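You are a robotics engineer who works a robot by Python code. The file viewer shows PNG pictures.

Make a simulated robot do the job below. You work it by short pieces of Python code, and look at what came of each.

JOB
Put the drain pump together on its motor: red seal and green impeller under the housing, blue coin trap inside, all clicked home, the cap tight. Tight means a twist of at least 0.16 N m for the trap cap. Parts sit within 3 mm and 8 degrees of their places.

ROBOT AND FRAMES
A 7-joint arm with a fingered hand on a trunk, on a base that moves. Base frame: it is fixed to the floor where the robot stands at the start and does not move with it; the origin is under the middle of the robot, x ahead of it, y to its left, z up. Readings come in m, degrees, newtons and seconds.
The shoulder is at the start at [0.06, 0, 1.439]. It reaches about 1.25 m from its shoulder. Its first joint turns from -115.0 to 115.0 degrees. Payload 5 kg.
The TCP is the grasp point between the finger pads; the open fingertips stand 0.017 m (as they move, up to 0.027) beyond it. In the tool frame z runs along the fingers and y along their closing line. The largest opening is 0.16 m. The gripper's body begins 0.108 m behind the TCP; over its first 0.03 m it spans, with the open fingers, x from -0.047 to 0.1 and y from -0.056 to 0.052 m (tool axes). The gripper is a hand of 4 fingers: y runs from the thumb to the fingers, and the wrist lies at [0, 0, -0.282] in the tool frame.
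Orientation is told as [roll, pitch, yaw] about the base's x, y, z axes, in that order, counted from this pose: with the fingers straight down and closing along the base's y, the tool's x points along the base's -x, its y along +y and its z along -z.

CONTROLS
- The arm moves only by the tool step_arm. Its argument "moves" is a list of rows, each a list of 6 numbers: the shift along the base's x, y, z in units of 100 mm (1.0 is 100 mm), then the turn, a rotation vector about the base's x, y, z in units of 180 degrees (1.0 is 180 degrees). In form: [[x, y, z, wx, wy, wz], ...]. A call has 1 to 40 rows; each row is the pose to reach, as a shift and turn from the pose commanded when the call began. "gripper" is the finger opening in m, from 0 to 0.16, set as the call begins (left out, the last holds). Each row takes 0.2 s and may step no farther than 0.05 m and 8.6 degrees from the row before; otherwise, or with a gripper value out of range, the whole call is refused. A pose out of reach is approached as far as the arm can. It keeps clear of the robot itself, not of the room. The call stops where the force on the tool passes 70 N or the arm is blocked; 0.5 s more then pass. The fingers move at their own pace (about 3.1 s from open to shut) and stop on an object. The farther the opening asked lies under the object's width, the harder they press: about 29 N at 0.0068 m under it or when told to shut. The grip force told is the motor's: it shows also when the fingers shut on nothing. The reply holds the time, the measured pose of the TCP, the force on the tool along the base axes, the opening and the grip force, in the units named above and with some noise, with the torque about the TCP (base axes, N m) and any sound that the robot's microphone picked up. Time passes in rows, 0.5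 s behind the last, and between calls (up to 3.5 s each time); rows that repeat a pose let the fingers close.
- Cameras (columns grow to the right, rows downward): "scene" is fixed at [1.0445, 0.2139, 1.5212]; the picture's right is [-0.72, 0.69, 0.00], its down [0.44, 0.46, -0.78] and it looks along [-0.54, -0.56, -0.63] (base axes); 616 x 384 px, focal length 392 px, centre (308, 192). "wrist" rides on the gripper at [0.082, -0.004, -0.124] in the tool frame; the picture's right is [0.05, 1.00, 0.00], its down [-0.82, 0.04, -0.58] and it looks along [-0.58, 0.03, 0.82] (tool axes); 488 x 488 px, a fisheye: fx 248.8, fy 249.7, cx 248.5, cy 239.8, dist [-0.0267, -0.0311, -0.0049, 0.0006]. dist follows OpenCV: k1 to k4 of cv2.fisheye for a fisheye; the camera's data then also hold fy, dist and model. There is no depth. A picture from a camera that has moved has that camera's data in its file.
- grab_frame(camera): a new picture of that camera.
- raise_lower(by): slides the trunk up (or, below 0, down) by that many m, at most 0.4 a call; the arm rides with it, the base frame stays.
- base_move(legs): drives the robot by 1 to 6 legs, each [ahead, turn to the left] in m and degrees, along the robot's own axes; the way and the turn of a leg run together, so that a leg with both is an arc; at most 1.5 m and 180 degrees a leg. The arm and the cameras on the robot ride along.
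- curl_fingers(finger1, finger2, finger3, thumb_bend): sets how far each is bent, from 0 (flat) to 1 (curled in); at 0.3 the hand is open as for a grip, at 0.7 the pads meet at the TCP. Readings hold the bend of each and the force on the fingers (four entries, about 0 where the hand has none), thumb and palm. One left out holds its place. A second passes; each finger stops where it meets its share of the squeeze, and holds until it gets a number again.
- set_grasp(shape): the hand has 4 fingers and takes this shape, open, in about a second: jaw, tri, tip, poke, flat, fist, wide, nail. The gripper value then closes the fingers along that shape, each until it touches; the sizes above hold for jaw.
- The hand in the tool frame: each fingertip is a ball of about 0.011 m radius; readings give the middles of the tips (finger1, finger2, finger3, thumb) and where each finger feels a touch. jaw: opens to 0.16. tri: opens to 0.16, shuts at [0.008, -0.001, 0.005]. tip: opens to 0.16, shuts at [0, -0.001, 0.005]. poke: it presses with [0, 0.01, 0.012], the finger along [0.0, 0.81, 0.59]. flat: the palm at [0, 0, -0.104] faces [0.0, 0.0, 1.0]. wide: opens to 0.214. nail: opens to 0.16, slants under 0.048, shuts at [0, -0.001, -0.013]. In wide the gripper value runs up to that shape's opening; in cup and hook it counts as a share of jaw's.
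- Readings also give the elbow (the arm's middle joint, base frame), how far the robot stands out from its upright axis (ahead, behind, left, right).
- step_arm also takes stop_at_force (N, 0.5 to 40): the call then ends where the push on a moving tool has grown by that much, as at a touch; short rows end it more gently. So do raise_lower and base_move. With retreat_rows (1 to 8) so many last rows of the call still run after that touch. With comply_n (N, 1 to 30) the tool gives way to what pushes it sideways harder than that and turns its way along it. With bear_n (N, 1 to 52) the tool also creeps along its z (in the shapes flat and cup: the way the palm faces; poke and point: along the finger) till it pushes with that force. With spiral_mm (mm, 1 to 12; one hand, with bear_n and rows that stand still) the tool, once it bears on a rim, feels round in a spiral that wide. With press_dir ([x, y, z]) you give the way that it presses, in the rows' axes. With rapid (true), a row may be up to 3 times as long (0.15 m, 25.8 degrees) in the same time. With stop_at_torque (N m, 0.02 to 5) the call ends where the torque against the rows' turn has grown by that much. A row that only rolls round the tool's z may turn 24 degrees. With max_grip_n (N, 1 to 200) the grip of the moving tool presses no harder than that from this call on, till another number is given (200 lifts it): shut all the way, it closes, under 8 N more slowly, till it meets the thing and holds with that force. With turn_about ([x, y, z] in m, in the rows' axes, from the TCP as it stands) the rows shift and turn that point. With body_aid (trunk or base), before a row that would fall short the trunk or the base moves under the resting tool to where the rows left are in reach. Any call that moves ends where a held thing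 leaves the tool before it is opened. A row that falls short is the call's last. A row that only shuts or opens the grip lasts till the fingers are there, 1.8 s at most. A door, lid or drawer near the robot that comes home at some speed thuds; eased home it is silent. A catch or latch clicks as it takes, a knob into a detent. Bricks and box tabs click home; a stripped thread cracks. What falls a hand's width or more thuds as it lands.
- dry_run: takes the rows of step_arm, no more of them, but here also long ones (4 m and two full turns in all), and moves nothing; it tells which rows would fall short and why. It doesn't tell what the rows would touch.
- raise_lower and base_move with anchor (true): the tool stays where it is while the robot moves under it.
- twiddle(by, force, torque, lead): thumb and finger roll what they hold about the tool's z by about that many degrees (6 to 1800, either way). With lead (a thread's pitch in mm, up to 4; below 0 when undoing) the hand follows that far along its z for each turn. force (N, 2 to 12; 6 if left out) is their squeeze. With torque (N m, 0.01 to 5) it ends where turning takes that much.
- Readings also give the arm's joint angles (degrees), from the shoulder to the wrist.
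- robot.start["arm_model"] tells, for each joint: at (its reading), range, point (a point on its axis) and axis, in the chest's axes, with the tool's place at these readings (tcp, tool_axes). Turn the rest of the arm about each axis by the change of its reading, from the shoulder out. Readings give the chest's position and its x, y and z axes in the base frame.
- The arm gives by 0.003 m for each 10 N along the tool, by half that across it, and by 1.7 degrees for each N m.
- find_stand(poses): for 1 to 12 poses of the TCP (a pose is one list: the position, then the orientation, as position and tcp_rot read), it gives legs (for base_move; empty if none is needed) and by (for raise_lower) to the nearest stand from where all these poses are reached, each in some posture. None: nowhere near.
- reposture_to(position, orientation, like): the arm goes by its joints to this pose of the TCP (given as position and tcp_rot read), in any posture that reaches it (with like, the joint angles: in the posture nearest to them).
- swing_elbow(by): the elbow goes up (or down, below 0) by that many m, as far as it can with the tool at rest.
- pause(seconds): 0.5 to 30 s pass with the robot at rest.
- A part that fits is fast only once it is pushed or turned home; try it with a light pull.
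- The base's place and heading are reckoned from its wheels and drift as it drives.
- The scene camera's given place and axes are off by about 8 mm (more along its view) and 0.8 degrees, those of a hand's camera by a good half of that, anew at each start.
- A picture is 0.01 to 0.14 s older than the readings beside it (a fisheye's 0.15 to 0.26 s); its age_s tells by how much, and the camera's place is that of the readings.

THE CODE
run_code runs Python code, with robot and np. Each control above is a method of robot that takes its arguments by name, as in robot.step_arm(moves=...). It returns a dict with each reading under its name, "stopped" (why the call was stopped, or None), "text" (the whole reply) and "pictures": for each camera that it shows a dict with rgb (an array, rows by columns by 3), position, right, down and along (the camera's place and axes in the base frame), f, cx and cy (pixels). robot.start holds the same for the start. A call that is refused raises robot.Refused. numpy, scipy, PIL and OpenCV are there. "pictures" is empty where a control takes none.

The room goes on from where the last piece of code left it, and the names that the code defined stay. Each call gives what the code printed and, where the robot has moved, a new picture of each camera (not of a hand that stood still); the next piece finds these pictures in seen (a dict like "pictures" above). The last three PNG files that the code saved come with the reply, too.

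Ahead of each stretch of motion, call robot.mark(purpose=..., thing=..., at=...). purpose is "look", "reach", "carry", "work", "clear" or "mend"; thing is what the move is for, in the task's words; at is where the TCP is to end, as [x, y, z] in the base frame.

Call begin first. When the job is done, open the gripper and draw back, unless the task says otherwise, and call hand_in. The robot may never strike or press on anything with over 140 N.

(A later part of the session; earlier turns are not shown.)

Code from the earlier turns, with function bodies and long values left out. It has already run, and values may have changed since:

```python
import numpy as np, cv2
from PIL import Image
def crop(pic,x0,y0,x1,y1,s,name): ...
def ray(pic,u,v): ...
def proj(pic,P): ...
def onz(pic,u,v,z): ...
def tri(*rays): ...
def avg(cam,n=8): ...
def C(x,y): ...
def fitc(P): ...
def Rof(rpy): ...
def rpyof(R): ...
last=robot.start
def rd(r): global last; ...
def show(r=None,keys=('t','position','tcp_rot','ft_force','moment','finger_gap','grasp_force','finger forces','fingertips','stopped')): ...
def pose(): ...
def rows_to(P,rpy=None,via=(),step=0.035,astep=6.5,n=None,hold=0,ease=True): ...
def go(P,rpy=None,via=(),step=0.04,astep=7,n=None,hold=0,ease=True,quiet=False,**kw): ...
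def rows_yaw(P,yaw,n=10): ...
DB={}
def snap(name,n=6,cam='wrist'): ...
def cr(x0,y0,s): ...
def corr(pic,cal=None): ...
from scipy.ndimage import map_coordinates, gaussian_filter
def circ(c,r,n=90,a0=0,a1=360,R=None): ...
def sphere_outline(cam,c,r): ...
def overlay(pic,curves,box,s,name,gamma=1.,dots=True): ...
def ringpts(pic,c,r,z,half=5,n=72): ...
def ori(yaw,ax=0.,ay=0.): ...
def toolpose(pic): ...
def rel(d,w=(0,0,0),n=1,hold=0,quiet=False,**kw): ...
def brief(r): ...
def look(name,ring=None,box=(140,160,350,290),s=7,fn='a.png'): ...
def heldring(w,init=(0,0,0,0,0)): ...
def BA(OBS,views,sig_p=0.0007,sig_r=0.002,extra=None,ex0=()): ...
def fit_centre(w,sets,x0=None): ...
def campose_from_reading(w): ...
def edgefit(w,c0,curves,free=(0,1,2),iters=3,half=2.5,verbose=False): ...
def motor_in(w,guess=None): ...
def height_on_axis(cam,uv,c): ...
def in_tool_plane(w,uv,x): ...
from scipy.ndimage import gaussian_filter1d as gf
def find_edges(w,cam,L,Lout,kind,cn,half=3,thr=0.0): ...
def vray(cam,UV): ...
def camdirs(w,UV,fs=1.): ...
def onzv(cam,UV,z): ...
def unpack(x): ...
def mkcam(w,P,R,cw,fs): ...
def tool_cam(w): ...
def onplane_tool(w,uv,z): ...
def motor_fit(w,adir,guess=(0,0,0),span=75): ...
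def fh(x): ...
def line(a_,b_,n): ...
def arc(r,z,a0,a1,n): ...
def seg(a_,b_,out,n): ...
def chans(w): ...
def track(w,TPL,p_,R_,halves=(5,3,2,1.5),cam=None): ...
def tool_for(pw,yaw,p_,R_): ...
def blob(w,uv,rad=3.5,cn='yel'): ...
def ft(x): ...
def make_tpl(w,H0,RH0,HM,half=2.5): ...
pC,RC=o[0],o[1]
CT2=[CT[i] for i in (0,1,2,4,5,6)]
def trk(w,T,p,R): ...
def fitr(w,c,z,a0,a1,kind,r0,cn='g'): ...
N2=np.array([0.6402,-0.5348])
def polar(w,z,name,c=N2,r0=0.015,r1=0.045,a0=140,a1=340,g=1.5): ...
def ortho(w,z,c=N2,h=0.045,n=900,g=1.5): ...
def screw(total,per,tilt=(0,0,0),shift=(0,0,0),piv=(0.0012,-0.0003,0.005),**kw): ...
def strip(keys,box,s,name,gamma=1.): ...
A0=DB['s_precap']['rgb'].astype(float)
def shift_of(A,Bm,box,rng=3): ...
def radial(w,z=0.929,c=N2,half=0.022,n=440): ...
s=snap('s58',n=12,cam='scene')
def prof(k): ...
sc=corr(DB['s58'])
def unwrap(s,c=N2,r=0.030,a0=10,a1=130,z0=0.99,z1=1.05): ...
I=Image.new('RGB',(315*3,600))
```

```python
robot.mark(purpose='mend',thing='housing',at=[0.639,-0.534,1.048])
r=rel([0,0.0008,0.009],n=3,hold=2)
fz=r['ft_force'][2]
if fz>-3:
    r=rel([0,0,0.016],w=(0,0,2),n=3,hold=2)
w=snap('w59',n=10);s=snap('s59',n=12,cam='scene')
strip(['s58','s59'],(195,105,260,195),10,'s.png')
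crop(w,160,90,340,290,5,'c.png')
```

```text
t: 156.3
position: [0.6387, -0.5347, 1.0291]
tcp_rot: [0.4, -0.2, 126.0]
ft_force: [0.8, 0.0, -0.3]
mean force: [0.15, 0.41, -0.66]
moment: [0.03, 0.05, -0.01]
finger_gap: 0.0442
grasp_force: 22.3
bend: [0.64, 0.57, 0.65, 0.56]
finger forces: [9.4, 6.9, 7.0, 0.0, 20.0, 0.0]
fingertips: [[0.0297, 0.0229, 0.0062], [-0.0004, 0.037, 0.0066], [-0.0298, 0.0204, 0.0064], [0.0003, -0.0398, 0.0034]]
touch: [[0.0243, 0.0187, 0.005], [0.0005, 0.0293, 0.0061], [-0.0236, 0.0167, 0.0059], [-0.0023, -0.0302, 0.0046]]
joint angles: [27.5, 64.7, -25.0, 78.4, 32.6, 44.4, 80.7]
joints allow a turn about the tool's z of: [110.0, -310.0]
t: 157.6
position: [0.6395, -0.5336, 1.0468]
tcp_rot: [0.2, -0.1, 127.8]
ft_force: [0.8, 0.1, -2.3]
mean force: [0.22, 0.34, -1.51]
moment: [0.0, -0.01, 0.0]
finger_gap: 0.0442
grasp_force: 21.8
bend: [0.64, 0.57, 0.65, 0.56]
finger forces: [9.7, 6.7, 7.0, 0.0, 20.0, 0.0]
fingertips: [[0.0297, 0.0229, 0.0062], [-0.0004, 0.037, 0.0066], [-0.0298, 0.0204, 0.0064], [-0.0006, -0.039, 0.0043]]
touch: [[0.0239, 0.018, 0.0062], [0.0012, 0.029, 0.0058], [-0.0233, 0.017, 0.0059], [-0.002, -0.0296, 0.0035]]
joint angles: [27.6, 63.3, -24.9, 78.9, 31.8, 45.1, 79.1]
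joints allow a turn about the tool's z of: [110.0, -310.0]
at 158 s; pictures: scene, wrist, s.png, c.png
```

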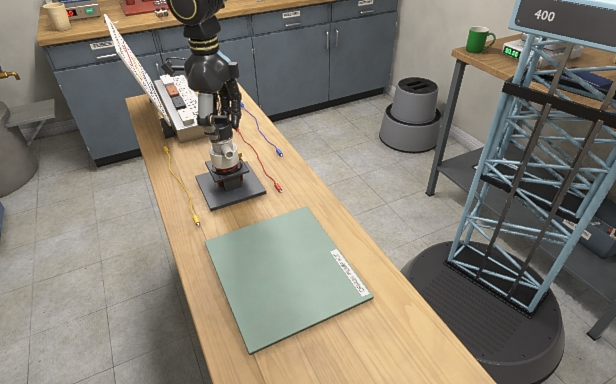

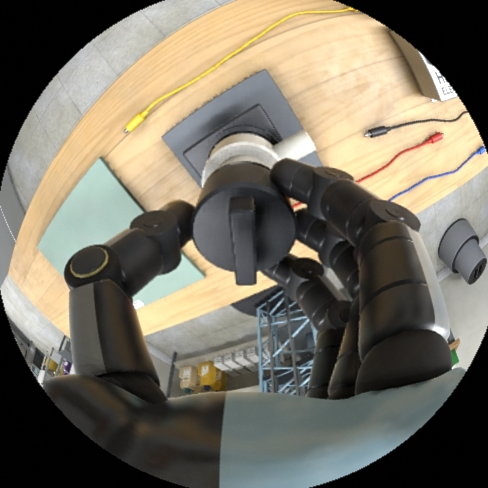

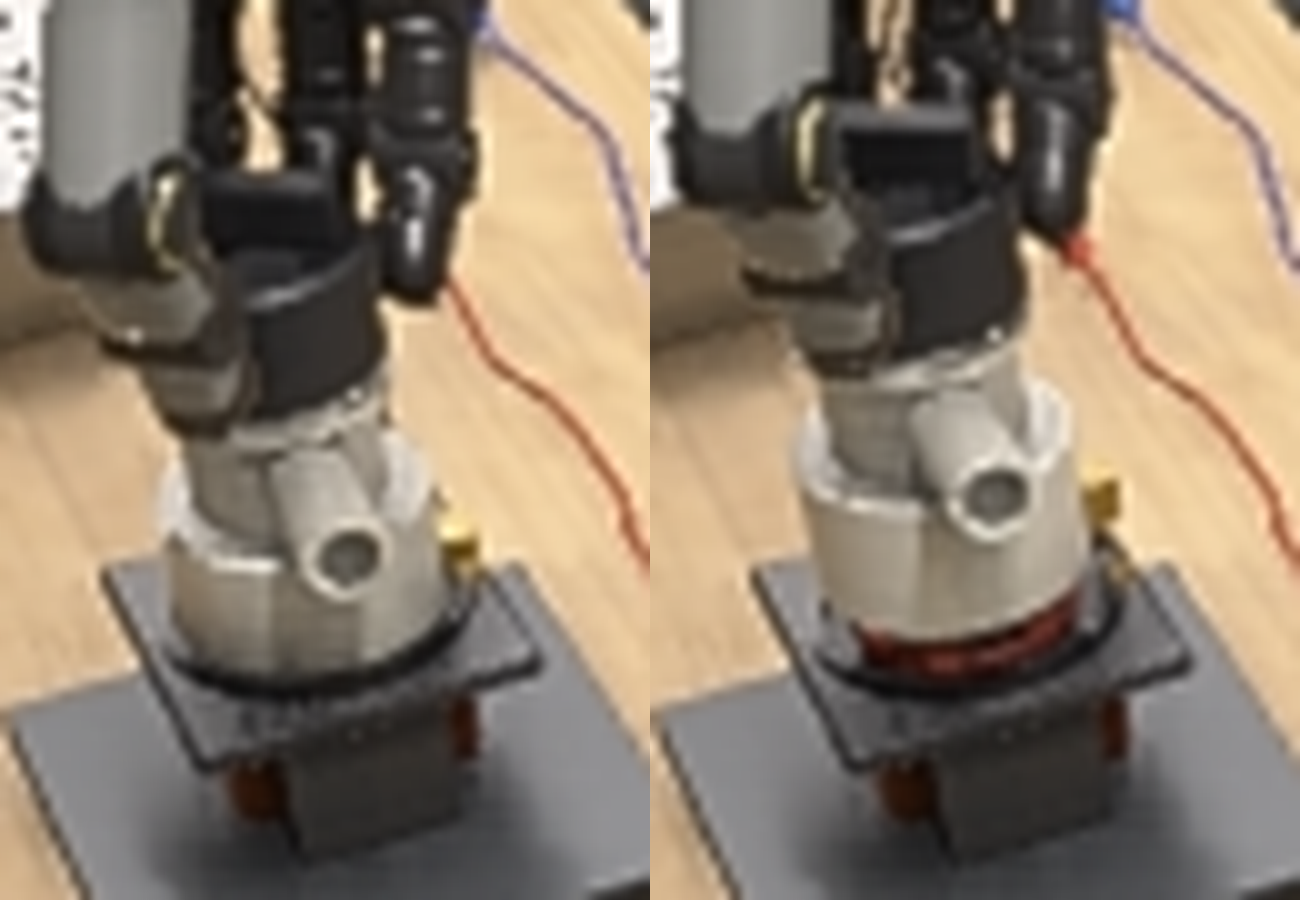

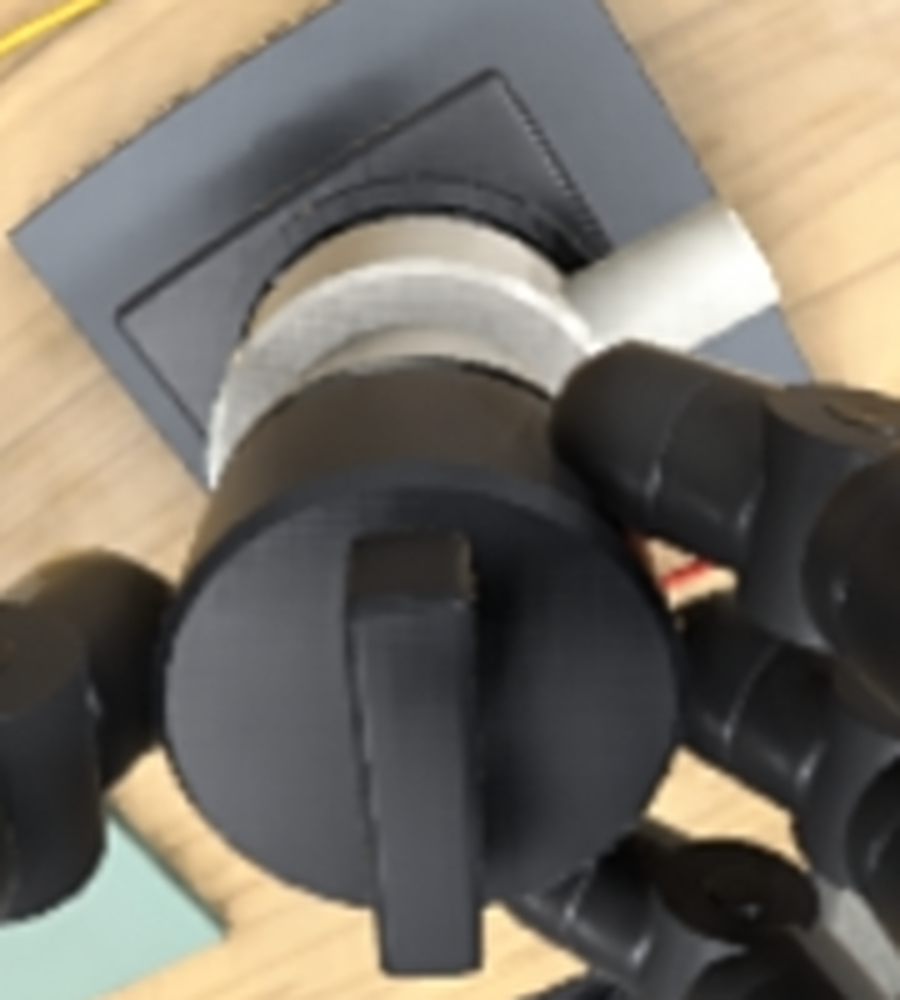

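```python
strip(['s32','s33','s59'],(205,150,250,185),11,'s.png',gamma=0.7)
print('seal shift',shift_of(DB['s32']['rgb'][...,[0,0,0]].astype(float)-DB['s32']['rgb'][...,[1,1,1]],DB['s59']['rgb'][...,[0,0,0]].astype(float)-DB['s59']['rgb'][...,[1,1,1]],(217,170,234,175),2))
def ringfit(w,dz):
    cam=corr(w);az=np.degrees(np.arctan2(*(cam['position'][:2]-N2)[::-1]))
    a=edgefit(w,[*N2,0],[(0.040,0.929,az-38,az+38,'dark','g')],free=(0,1),half=2.5)
    b=edgefit(w,[*N2,0],[(0.0343,0.966+dz,az-35,az+35,'-','g'),(0.0345,0.966+dz,az+62,az+85,'-','g')],free=(0,1),half=2.5)
    return a,b
for k,dz in (('w56',0),('w57',0.001),('w58',0),('w59',0.0172)):
    a,b=ringfit(DB[k],dz);print(k,a[0][:2].round(4),round(a[1],2),a[2],b[0][:2].round(4),round(b[1],2),b[2],'housing-ring',(b[0]-a[0])[:2].round(4))
I=Image.new('RGB',(1400,700))
for i,(k,dz) in enumerate((('w58',0),('w59',0.0172))):I.paste(ortho(DB[k],0.966+dz,h=0.07,n=700,g=1.),(700*i,0))
I.save('o.png')
I=Image.new('RGB',(1400,700))
for i,(k,dz) in enumerate((('w58',0),('w59',0.0))):I.paste(ortho(DB[k],0.927,h=0.07,n=700,g=.7),(700*i,0))
I.save('o2.png')
P=np.array([N2[0]+0.056*np.cos(np.radians(73)),N2[1]+0.056*np.sin(np.radians(73)),0.985]);print('port expected',np.diff(proj(sc,np.array([P,P+[0,0,0.0172]])),axis=0))
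Bs=np.roll(DB['s59']['rgb'].astype(float),(6,1),(0,1));print('port measured',shift_of(A0,Bs,(226,156,235,165),2)[1:]+[-1,-6],'shoulder',shift_of(A0,Bs,(210,153,221,164),2)[1:]+[-1,-6],'key',shift_of(A0,Bs,(239,155,245,161),2)[1:]+[-1,-6])
```

```text
seal shift [ 0.99 -0.1   0.3 ]
w56 [ 0.6412 -0.5347] 0.33 18 [ 0.6406 -0.5346] 0.1 21 housing-ring [-0.0006  0.0001]
w57 [ 0.6411 -0.534 ] 0.12 19 [ 0.6421 -0.5352] 0.02 22 housing-ring [ 0.0009 -0.0012]
w58 [ 0.6399 -0.5345] 0.13 19 [ 0.6403 -0.5351] 0.11 22 housing-ring [ 0.0004 -0.0006]
w59 [ 0.6405 -0.5331] 0.23 19 [ 0.641  -0.5341] 0.12 22 housing-ring [ 0.0005 -0.001 ]
port expected [[-1.0451 -6.0372]]
port measured [-1.3 -6.1] shoulder [-1.7 -5.7] key [-1.1 -5.4]
at 158 s; pictures: s.png, o.png, o2.png
```

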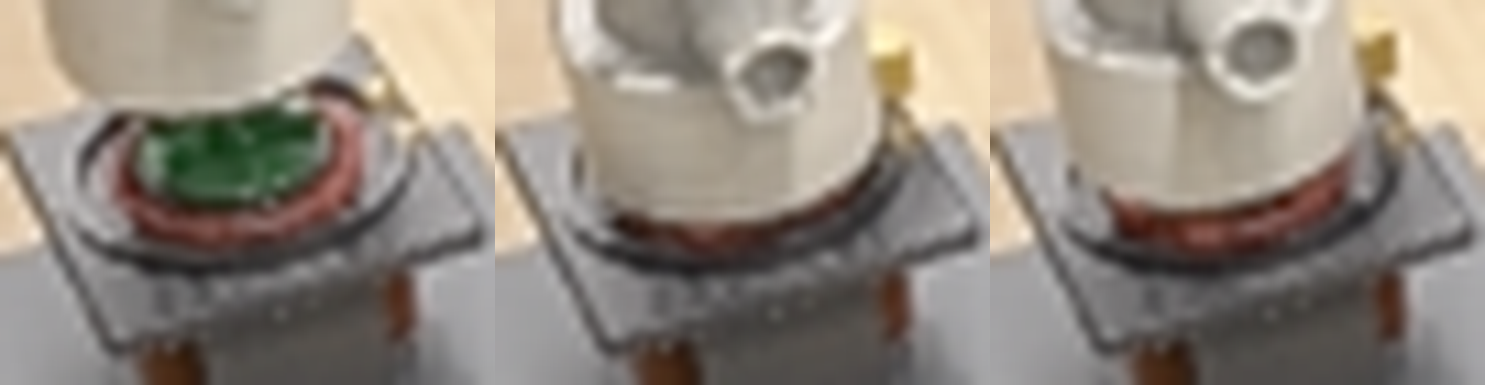

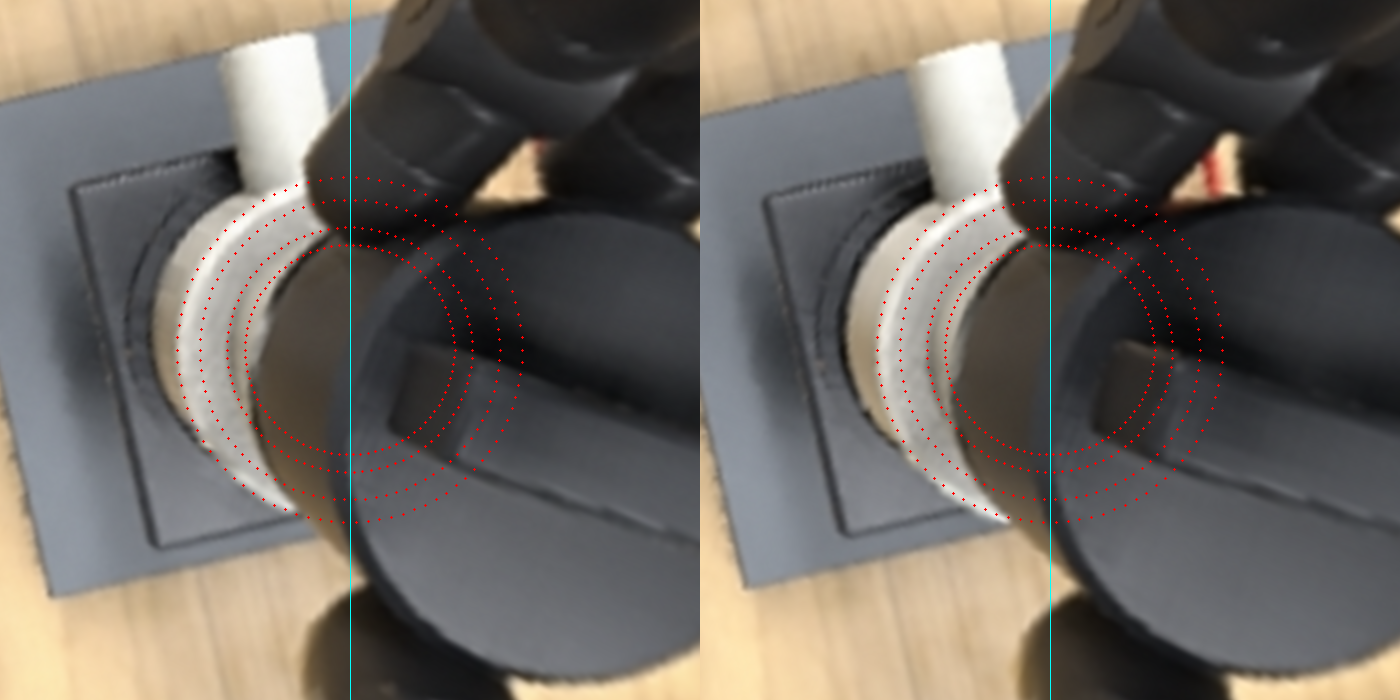

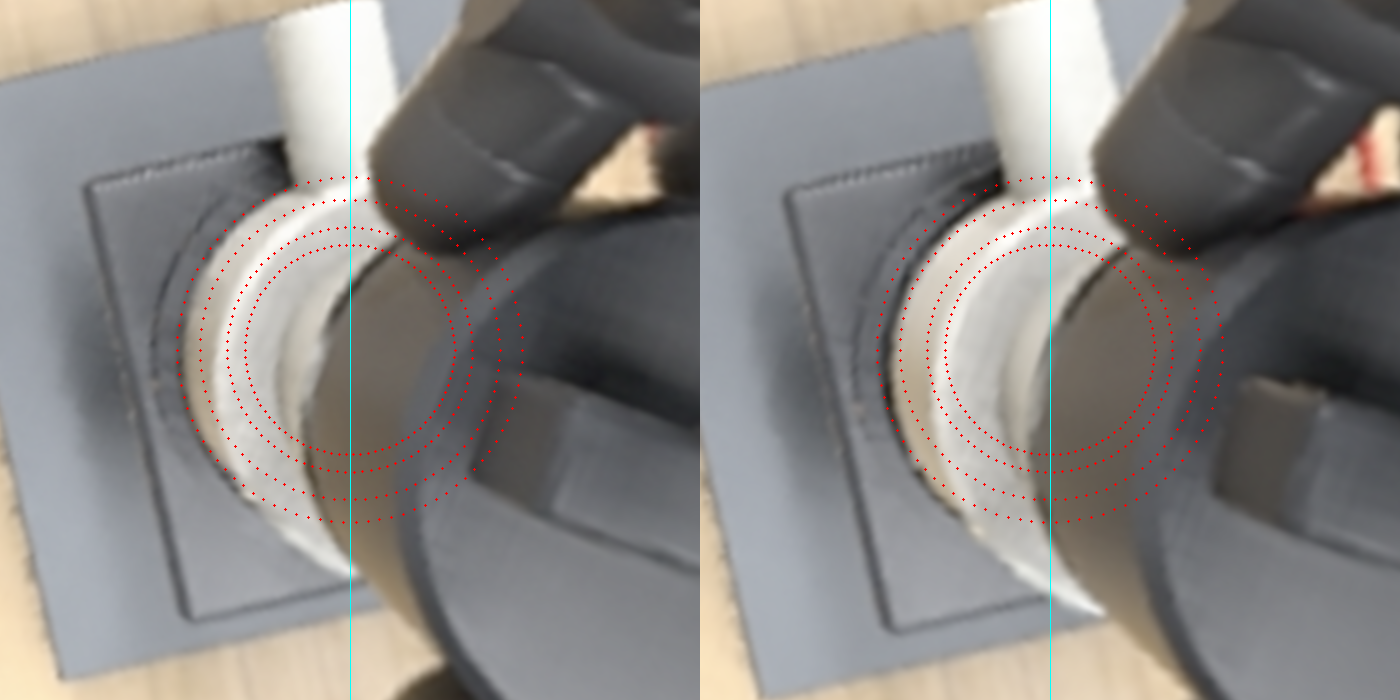

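```python
robot.mark(purpose='mend',thing='housing',at=[0.6393,-0.5335,1.029])
rows=[[-0.002,0.004,-0.04,0,0,0],[-0.002,0.004,-0.08,0,0,0]]+[[-0.002,0.004,-0.08-0.02*i,0,0,0] for i in range(1,8)]
r=rd(robot.step_arm(moves=rows,stop_at_force=5));brief(r)
if r['position'][2]<1.0325:
    r=rel([0,0,0],n=1,hold=6,bear_n=20,press_dir=[0,0,-1])
w=snap('w60',n=10);s=snap('s60',n=12,cam='scene')
print('port',shift_of(A0,s['rgb'].astype(float),(226,156,235,165),2.5))
strip(['s56','s60'],(200,125,256,195),10,'s.png')
```

```text
t: 159.8
position: [0.6379, -0.5343, 1.0313]
tcp_rot: [0.3, -0.1, 127.8]
ft_force: [0.7, 0.0, 0.5]
moment: [-0.05, 0.02, -0.04]
finger_gap: 0.0445
grasp_force: 21.8
bend: [0.64, 0.57, 0.66, 0.56]
finger forces: [9.8, 6.7, 7.6, 0.0, 21.1, 0.0]
fingertips: [[0.0297, 0.0229, 0.0062], [-0.0004, 0.037, 0.0066], [-0.0298, 0.0204, 0.0064], [-0.0006, -0.039, 0.0043]]
touch: [[0.0235, 0.0184, 0.0058], [0.0005, 0.0287, 0.0056], [-0.0232, 0.0171, 0.0062], [-0.0008, -0.0301, 0.0042]]
joint angles: [27.8, 64.4, -24.5, 78.6, 32.1, 44.1, 78.9]
joints allow a turn about the tool's z of: [110.0, -310.0]
stopped in row 9: the force on the tool changed by as much as was asked; the commanded pose now lies on the row's line, as far along as the tool got
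STOP: stopped in row 9: the force on the tool changed by as much as was asked; the commanded pose now lies on the row's line, as far along as the tool got
t: 161.3
position: [0.6389, -0.5343, 1.0289]
tcp_rot: [0.2, -0.1, 127.8]
ft_force: [-1.2, 2.6, 18.3]
mean force: [-1.12, 1.83, 13.78]
moment: [-0.03, 0.03, -0.01]
finger_gap: 0.0449
grasp_force: 21.4
bend: [0.64, 0.57, 0.66, 0.56]
finger forces: [10.5, 7.8, 9.3, 0.0, 23.7, 0.0]
fingertips: [[0.0297, 0.0224, 0.0056], [-0.0004, 0.037, 0.0066], [-0.0297, 0.0202, 0.0054], [-0.0006, -0.039, 0.0043]]
touch: [[0.0241, 0.0175, 0.0057], [0.0009, 0.0297, 0.0056], [-0.0228, 0.0167, 0.0049], [-0.0014, -0.0298, 0.0046]]
joint angles: [27.9, 64.8, -24.4, 78.3, 32.2, 43.9, 78.9]
joints allow a turn about the tool's z of: [110.0, -310.0]
port [ 0.88  0.2  -0.1 ]
at 161 s; pictures: scene, wrist, s.png
```

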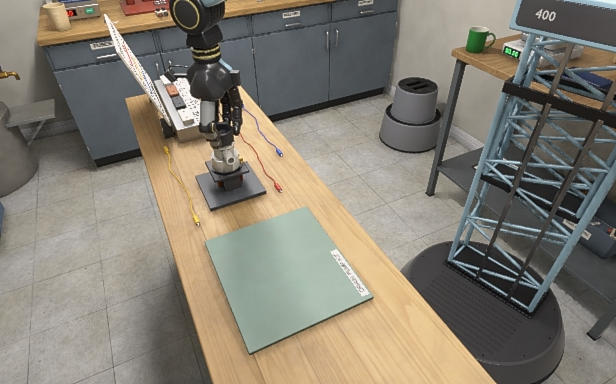

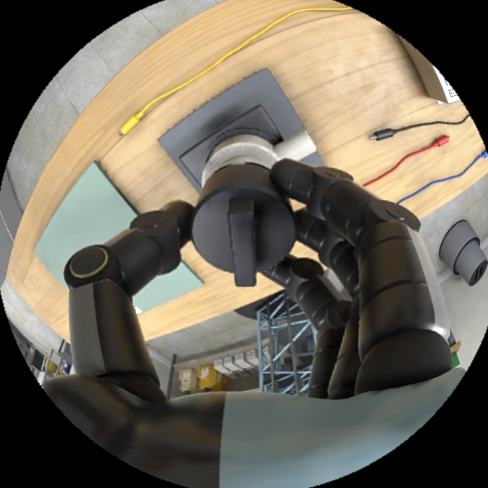

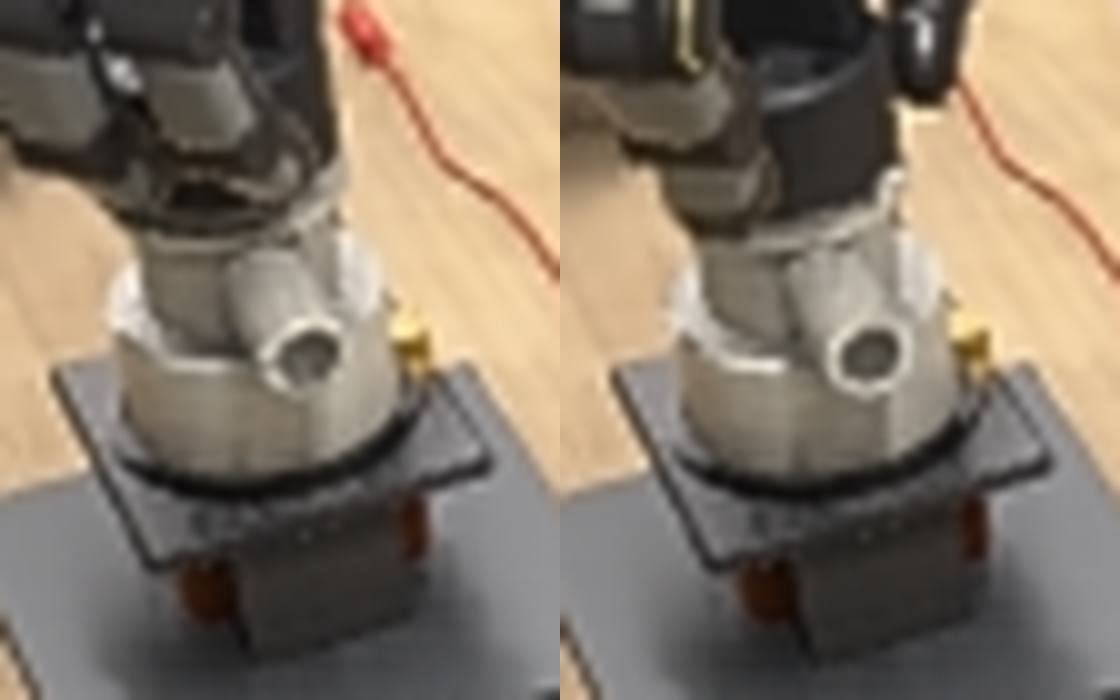

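```python
r=rel([-0.0003,0.0006,0],n=1,hold=7,bear_n=32,press_dir=[0,0,-1],max_grip_n=32)
w=snap('w61',n=10);s=snap('s61',n=12,cam='scene')
print('port',shift_of(A0,s['rgb'].astype(float),(226,156,235,165),2.5))
strip(['s60','s61'],(200,125,256,195),10,'s.png')
```

```text
t: 163.1
position: [0.6396, -0.5328, 1.0271]
tcp_rot: [0.1, 0.2, 127.8]
ft_force: [-1.5, 1.3, 30.3]
mean force: [-0.78, 1.93, 29.28]
moment: [-0.04, 0.05, -0.08]
finger_gap: 0.0444
grasp_force: 28.9
bend: [0.64, 0.57, 0.66, 0.56]
finger forces: [13.1, 9.8, 11.0, 0.1, 30.0, 0.1]
fingertips: [[0.0297, 0.0224, 0.0056], [-0.0004, 0.037, 0.0066], [-0.0301, 0.019, 0.0045], [0.0007, -0.0391, 0.0035]]
touch: [[0.0245, 0.0179, 0.0059], [0.0012, 0.0298, 0.0064], [-0.0225, 0.0174, 0.0051], [-0.0009, -0.0295, 0.0036]]
joint angles: [27.8, 64.8, -24.4, 78.4, 32.3, 43.6, 79.0]
joints allow a turn about the tool's z of: [110.0, -310.0]
port [ 0.88  0.2  -0.1 ]
at 163 s; pictures: scene, wrist, s.png
```

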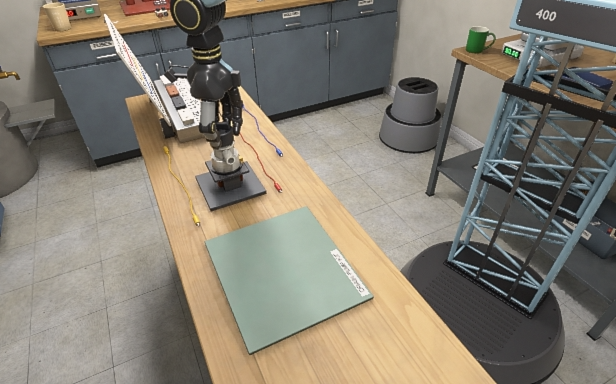

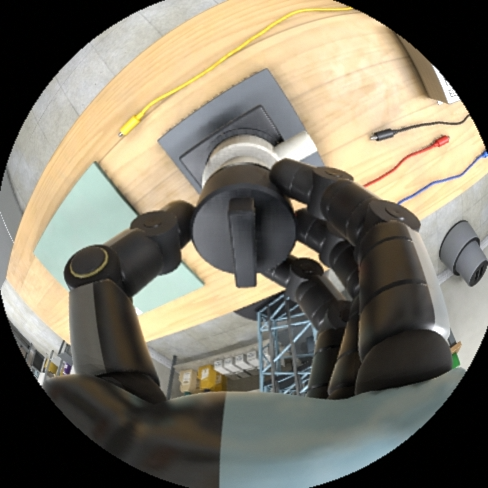

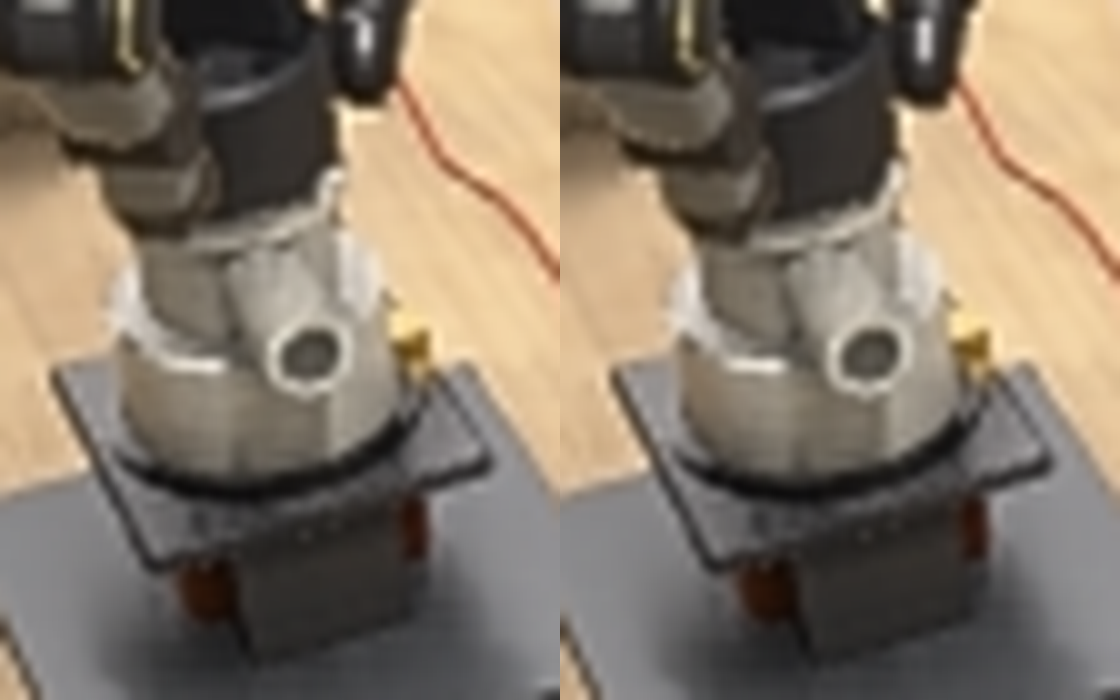

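```python
r=rel([0,0.0003,0.0135],n=4,hold=2,quiet=True);print(r['position'],r['ft_force'],[l for l in r['text'].split('\n') if l.startswith(('mean','heard','stopped'))])
fz=r['ft_force'][2];dz=(fz+1.5+4.0)/2000
r=rel([0,0,dz],n=2,hold=3)
w=snap('w62',n=10);s=snap('s62',n=12,cam='scene')
print('dz',dz,'port',shift_of(A0,s['rgb'].astype(float),(226,156,235,165),2.5))
strip(['s61','s62'],(200,125,256,195),10,'s.png')
```

```text
[0.6391, -0.5329, 1.0298] [1.4, -0.6, 4.3] ['mean force: [1.39, -0.42, 4.34]']
t: 165.5
position: [0.6386, -0.5324, 1.0318]
tcp_rot: [0.2, -0.1, 127.8]
ft_force: [0.4, -0.5, 0.0]
mean force: [0.25, -0.19, -1.07]
moment: [-0.07, -0.04, -0.02]
finger_gap: 0.0435
grasp_force: 29.1
bend: [0.64, 0.57, 0.65, 0.56]
finger forces: [12.6, 8.5, 9.8, 0.0, 25.5, 0.1]
fingertips: [[0.0296, 0.0227, 0.0062], [-0.0004, 0.037, 0.0066], [-0.0304, 0.0201, 0.0064], [0.0007, -0.0391, 0.0035]]
touch: [[0.0247, 0.0179, 0.0059], [0.0012, 0.0303, 0.0059], [-0.0227, 0.0168, 0.0057], [-0.0013, -0.0293, 0.004]]
joint angles: [27.8, 64.3, -24.4, 78.8, 32.1, 44.0, 78.9]
joints allow a turn about the tool's z of: [110.0, -310.0]
dz 0.004900000000000001 port [ 0.84  0.3  -1.3 ]
at 166 s; pictures: scene, wrist, s.png
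```

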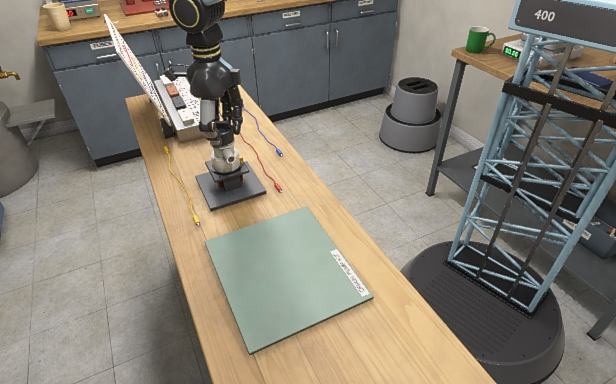

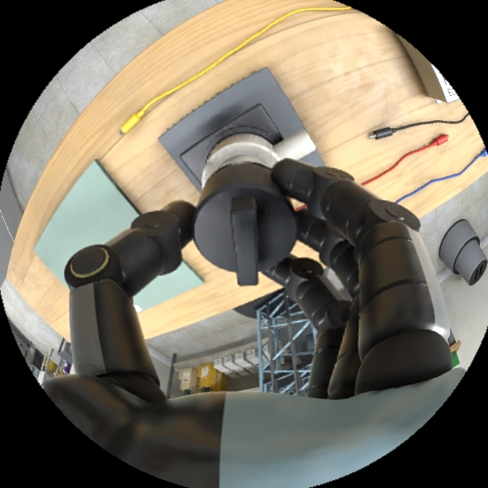

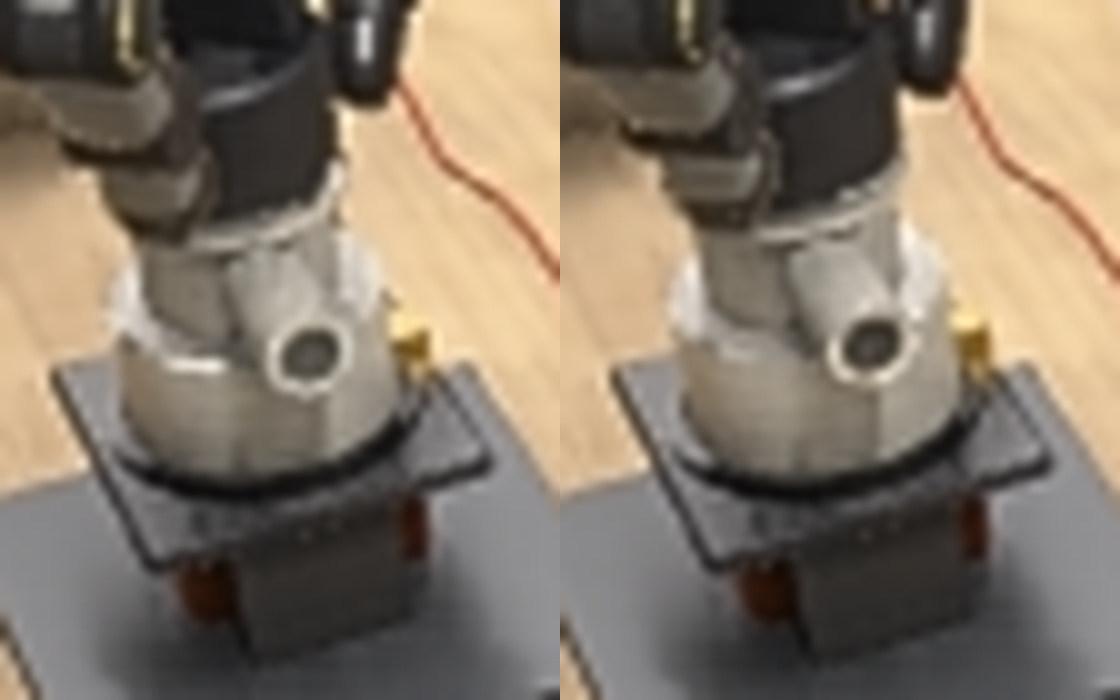

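```python
for k,v in DB.items():
    if k.startswith('w'):print(k,v['tcp'].round(4),np.round(rpyof(v['R']),1),'gap',round(v['tips'][1][1]-v['tips'][3][1],4))
print([k for k in dir(robot) if not k.startswith('_')])
print({k:(v if not isinstance(v,dict) else '...') for k,v in last.items() if k not in('text',)}.keys())
```

```text
w0 [ 0.1871 -0.5374  1.1468] [ -0.1  -0.1 -59.7] gap 0.1821
w1 [ 0.5739 -0.4853  1.0603] [ 0.1 -0.1 -9.9] gap 0.1036
w2 [ 0.7148 -0.2843  1.0402] [ 0.2 -0.  45.1] gap 0.1036
w3 [ 0.8093 -0.1436  0.9593] [ -0.   -0.7 135.3] gap 0.1036
w4 [ 0.8257 -0.1417  0.9068] [  0.9   1.5 135.1] gap 0.0807
w4b [ 0.8257 -0.1415  0.9069] [  0.9   1.5 135.1] gap 0.0867
w5 [ 0.827  -0.1414  0.8814] [  0.8   1.4 135.2] gap 0.087
w6 [ 0.8266 -0.1405  0.8775] [ -0.1  -0.3 135.2] gap 0.077
w7 [ 0.827  -0.1417  0.874 ] [ -0.1  -0.4 135.2] gap 0.077
w8 [ 0.8272 -0.143   0.8716] [ -0.   -0.2 135.3] gap 0.0736
w9 [ 0.827  -0.142   0.8831] [ -0.1  -0.3 135.2] gap 0.0718
w10 [ 0.827  -0.1421  0.8833] [ -0.   -0.2 135.2] gap 0.0718
w11 [ 0.8266 -0.1427  0.8927] [ -0.1  -0.3 135.2] gap 0.0718
w12 [ 0.6416 -0.5358  0.9673] [ -0.2  -0.1 135.3] gap 0.0718
w13 [ 0.642  -0.5356  0.9419] [ -0.1  -0.  135.3] gap 0.0718
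w14 [ 0.6437 -0.5348  0.9368] [ -0.2  -0.1 135.3] gap 0.0718
w15 [ 0.6432 -0.535   0.9525] [ -0.1  -0.  135.3] gap 0.0775
w16 [ 0.6414 -0.5347  0.9609] [ -0.1   0.1 135.3] gap 0.0594
w17 [ 0.6436 -0.537   0.9518] [  0.3   1.1 135.2] gap 0.0595
w18 [ 0.6407 -0.5313  0.9546] [ -0.2  -0.5 135.2] gap 0.0556
w19 [ 0.6421 -0.5354  0.9504] [ -0.1   0.1 135.2] gap 0.0535
w20 [ 0.6467 -0.5273  0.9652] [ -0.   -0.4 139. ] gap 0.0569
w21 [ 0.7674 -0.1994  0.9256] [   0.1   -0.3 -166. ] gap 0.0569
w22 [ 0.7651 -0.2007  0.8892] [   0.1   -0.3 -167. ] gap 0.0411
w23 [ 0.7652 -0.2021  0.8925] [   0.    -0.4 -167. ] gap 0.0335
w24 [ 0.6389 -0.5309  0.9914] [   0.3   -0.1 -167.5] gap 0.0327
w25 [ 0.6405 -0.5334  0.9691] [   0.     0.2 -167.5] gap 0.0327
w26 [ 0.6402 -0.5344  0.9595] [   0.2    0.6 -167.5] gap 0.0325
w27 [ 0.6463 -0.5215  1.0062] [  -0.1    0.3 -154.1] gap 0.0727
w28 [ 0.7505 -0.3075  1.0004] [  0.2  -0.4 -42.2] gap 0.1038
w29 [ 0.7519 -0.3084  0.9568] [  0.2  -0.4 -42.2] gap 0.0741
w30 [ 0.7518 -0.3084  0.9571] [  0.2  -0.  -42.2] gap 0.0675
w31 [ 0.7498 -0.3085  0.9817] [  0.2  -0.4 -42.3] gap 0.0665
w32 [ 0.6436 -0.5341  1.0596] [  1.4   2.6 -75.9] gap 0.0665
w33 [ 0.6399 -0.536   1.0281] [  1.4   2.4 -75.9] gap 0.0665
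w34 [ 0.6412 -0.5341  1.0177] [  1.7   2.6 -75.8] gap 0.0665
w35 [ 0.6413 -0.5344  1.0157] [  1.6   2.8 -75.9] gap 0.0669
w36 [ 0.6435 -0.5165  1.0592] [  2.1   2.6 -86.7] gap 0.1824
w37 [ 0.6493 -0.2284  0.9634] [  -0.3   -0.1 -172.8] gap 0.0431
w38 [ 0.6499 -0.228   0.9311] [   0.    -0.4 -172.7] gap 0.0379
w39 [ 0.65  -0.228  0.931] [   0.    -0.4 -172.7] gap 0.0241
w40 [ 0.64   -0.5353  1.0922] [   0.9    1.6 -167.1] gap 0.0241
w41 [ 0.6406 -0.534   1.0763] [   0.9    1.6 -167.1] gap 0.023
w42 [ 0.6411 -0.5344  1.0768] [   0.9    1.6 -167.1] gap 0.023
w43 [ 0.6407 -0.5343  1.0767] [   0.9    1.6 -167.1] gap 0.0234
w44 [ 0.64   -0.5347  1.0291] [   0.9    1.6 -167.1] gap 0.0221
w45 [ 0.6395 -0.5358  1.0281] [   0.9    1.4 -167.2] gap 0.0225
w46 [ 0.6382 -0.5357  1.0282] [   0.9    1.4 -167.2] gap 0.022
w47 [ 0.6386 -0.5359  1.032 ] [   0.9    1.6 -167.1] gap 0.0222
w48 [ 0.6422 -0.5225  1.0746] [   1.1    1.7 -156.6] gap 0.1764
w_precap [ 0.6422 -0.5225  1.0746] [   1.1    1.7 -156.6] gap 0.1764
w49 [ 0.7031 -0.153   0.9461] [ -0.2  -0.3 -79.4] gap 0.1068
w50 [ 0.7058 -0.153   0.8931] [ -0.2  -0.1 -79.9] gap 0.0963
w51 [ 0.7057 -0.153   0.893 ] [ -0.2  -0.1 -79.9] gap 0.078
w52 [ 0.639  -0.5317  1.0719] [0.  0.  0.1] gap 0.078
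w53 [ 0.6398 -0.5347  1.0376] [0. 0. 0.] gap 0.078
w54 [ 0.6402 -0.535   1.0379] [ 2.   0.1 59.8] gap 0.0759
w55 [ 0.6412 -0.5329  1.0331] [ 2.2  0.2 59.7] gap 0.0779
w56 [ 0.6419 -0.5353  1.0325] [ -0.   -0.3 -60.4] gap 0.0773
w57 [ 0.6407 -0.5355  1.0301] [  0.3  -0.2 125.9] gap 0.0773
w58 [ 0.6384 -0.5353  1.0294] [  0.3   0.  125.8] gap 0.0768
w59 [ 0.6395 -0.5336  1.0468] [  0.2  -0.1 127.8] gap 0.076
w60 [ 0.6389 -0.5343  1.0289] [  0.2  -0.1 127.8] gap 0.076
w61 [ 0.6396 -0.5328  1.0271] [  0.1   0.2 127.8] gap 0.0761
w62 [ 0.6386 -0.5324  1.0318] [  0.2  -0.1 127.8] gap 0.0761
['Refused', 'start']
dict_keys(['stopped', 't', 'position', 'tcp_rot', 'ft_force', 'mean force', 'moment', 'finger_gap', 'grasp_force', 'shape', 'bend', 'finger forces', 'fingertips', 'touch', 'joint angles', 'elbow', "joints allow a turn about the tool's z of", 'trunk travel left (down, up)', 'robot x, y, heading', 'stands out', 'chest position', 'chest axes', 'pictures'])
at 166 s; pictures: none, as the robot has not moved
```

```python
R0=np.diag([-1.,1.,-1.])
print(np.round(rpyof(DB['w49']['R']),1),np.round(rpyof(pose()[1]),1),np.round(rpyof(toolpose(DB['w62'])[1]),1))
for k in ['w54','w55','w56','w57','w58','w59','w60','w61','w62']: DB[k]['R']=toolpose(DB[k])[1]
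robot.mark(purpose='mend',thing='housing',at=[0.639,-0.5333,1.08])
r=rel([0,-0.0005,0.048],n=5,hold=2)
w=snap('w63',n=10);s=snap('s63',n=16,cam='scene')
strip(['s32','s63'],(195,115,260,190),11,'s.png',gamma=0.75)
crop(w,160,90,340,290,5,'c.png')
```

```text
[ -0.2   0.1 -19.6] [  0.2  -0.1 127.8] [  0.3   0.  127.8]
t: 167.1
position: [0.6374, -0.5324, 1.0805]
tcp_rot: [0.2, -0.2, 127.8]
ft_force: [-0.6, -0.2, -1.9]
mean force: [-0.1, 0.32, -1.38]
moment: [0.03, -0.03, -0.02]
finger_gap: 0.0435
grasp_force: 29.0
bend: [0.64, 0.57, 0.65, 0.56]
finger forces: [12.4, 8.5, 10.1, 0.0, 25.6, 0.0]
fingertips: [[0.0296, 0.0227, 0.0062], [-0.0004, 0.037, 0.0066], [-0.0304, 0.0201, 0.0064], [0.0007, -0.0391, 0.0035]]
touch: [[0.0241, 0.0179, 0.0061], [0.0003, 0.029, 0.0066], [-0.0227, 0.0167, 0.0059], [-0.0008, -0.0292, 0.0041]]
joint angles: [27.0, 60.4, -25.7, 80.1, 31.0, 46.7, 79.4]
joints allow a turn about the tool's z of: [110.0, -310.0]
at 167 s; pictures: scene, wrist, s.png, c.png
```

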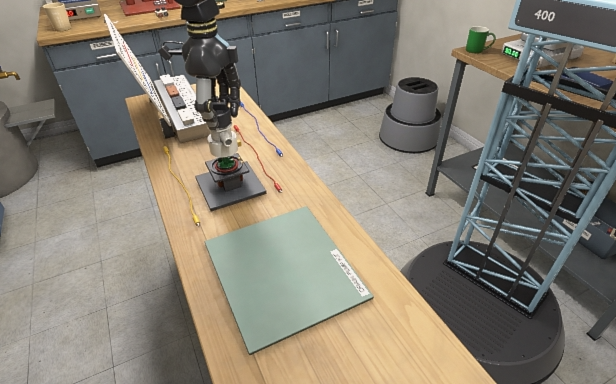

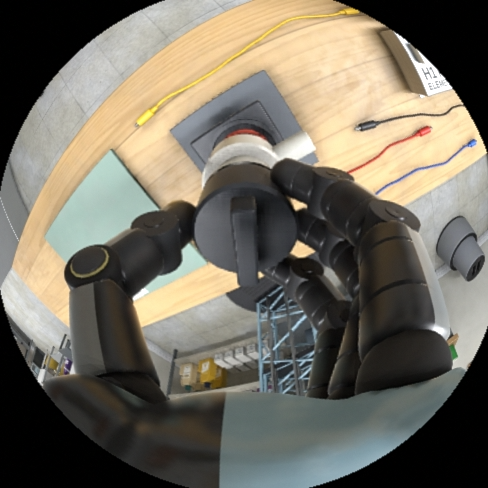

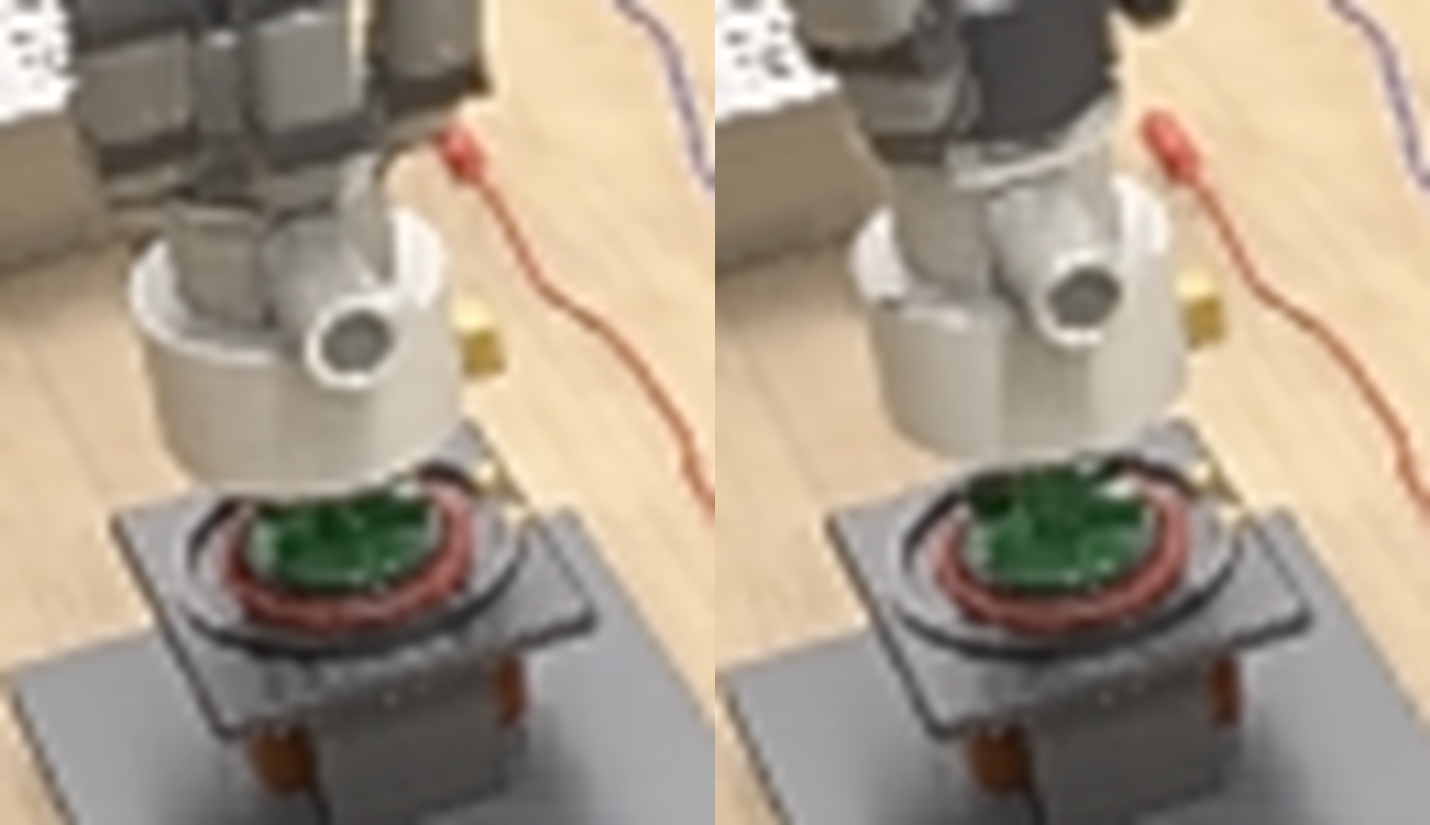

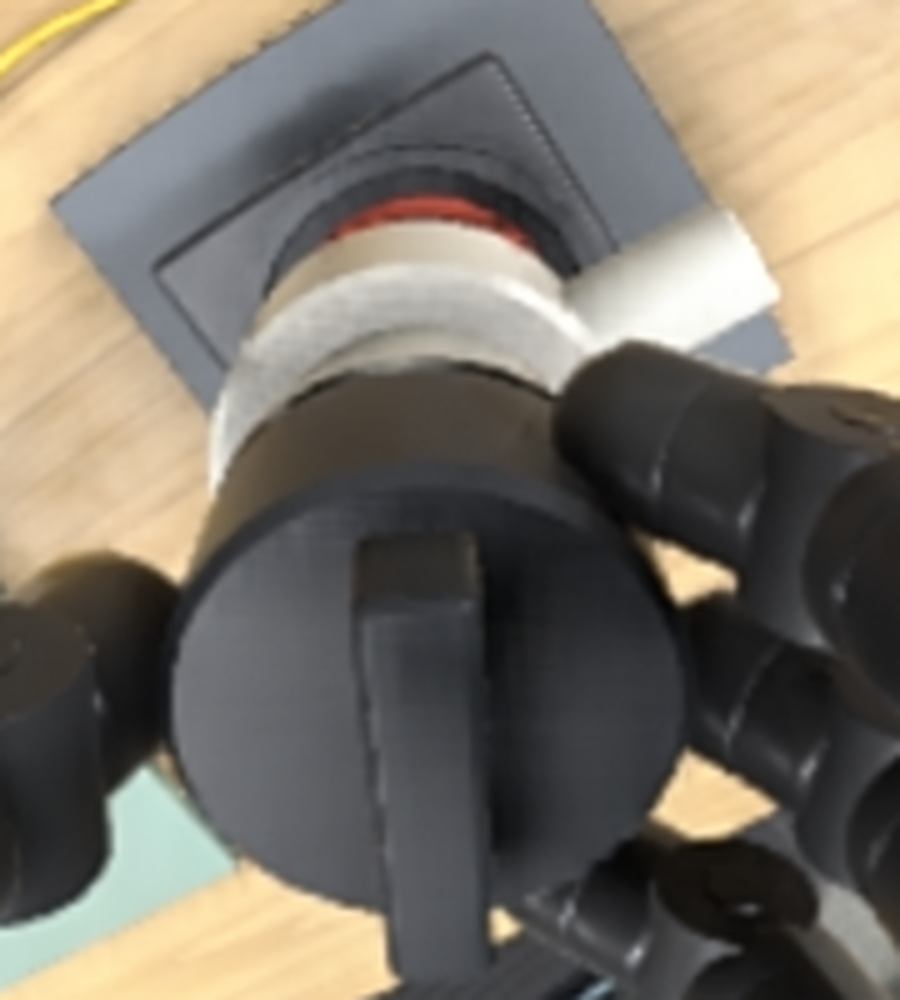

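```python
for k,dz in (('w60',0),('w61',0),('w62',0.0034),('w63',0.0518)):
    a,b=ringfit(DB[k],dz);print(k,DB[k]['tcp'].round(4),a[0][:2].round(4),round(a[1],2),a[2],b[0][:2].round(4),round(b[1],2),b[2],'housing-ring',(b[0]-a[0])[:2].round(4))
print('port expected',np.diff(proj(sc,np.array([P,P+[0,0,0.0518]])),axis=0))
Bs=np.roll(DB['s63']['rgb'].astype(float),(18,3),(0,1));print('port measured',shift_of(A0,Bs,(226,156,235,165),2)[1:]+[-3,-18],'key',shift_of(A0,Bs,(239,155,245,161),2.5)[1:]+[-3,-18])
K=np.array([N2[0]+0.04*np.cos(np.radians(163)),N2[1]+0.04*np.sin(np.radians(163)),0.945]);print('key expected',np.diff(proj(sc,np.array([K,K+[0,0,0.0518]])),axis=0))
# in-hand shift of the housing between seated (w61) and now
for a_,b_ in (('w60','w63'),('w61','w63'),('w62','w63')):
    print(a_,b_,'shoulder',shift_of(DB[a_]['rgb'].astype(float),DB[b_]['rgb'].astype(float),(222,140,266,152),3),'port',shift_of(DB[a_]['rgb'].astype(float),DB[b_]['rgb'].astype(float),(285,136,312,154),3))
```

```text
w60 [ 0.6389 -0.5343  1.0289] [ 0.6391 -0.5338] 0.26 19 [ 0.6393 -0.5337] 0.11 22 housing-ring [0.0002 0.    ]
w61 [ 0.6396 -0.5328  1.0271] [ 0.6392 -0.5344] 0.19 18 [ 0.6393 -0.5344] 0.19 22 housing-ring [ 0.0001 -0.0001]
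w62 [ 0.6386 -0.5324  1.0318] [ 0.6405 -0.534 ] 0.1 19 [ 0.6403 -0.5337] 0.08 22 housing-ring [-0.0002  0.0003]
w63 [ 0.6374 -0.5324  1.0805] [ 0.6397 -0.5345] 0.17 19 [ 0.6389 -0.5339] 0.11 22 housing-ring [-0.0008  0.0006]
port expected [[ -3.2248 -18.6284]]
port measured [ -2.3 -18.6] key [ -2.  -16.5]
key expected [[ -2.6111 -17.2267]]
w60 w63 shoulder [ 0.91  0.1  -0.1 ] port [ 1.  -0.5 -0.6]
w61 w63 shoulder [ 0.89 -0.4  -0.6 ] port [ 0.99 -0.9  -1.  ]
w62 w63 shoulder [0.9 0.2 0.2] port [0.99 0.3  0.2 ]
at 167 s; pictures: none, as the robot has not moved
```

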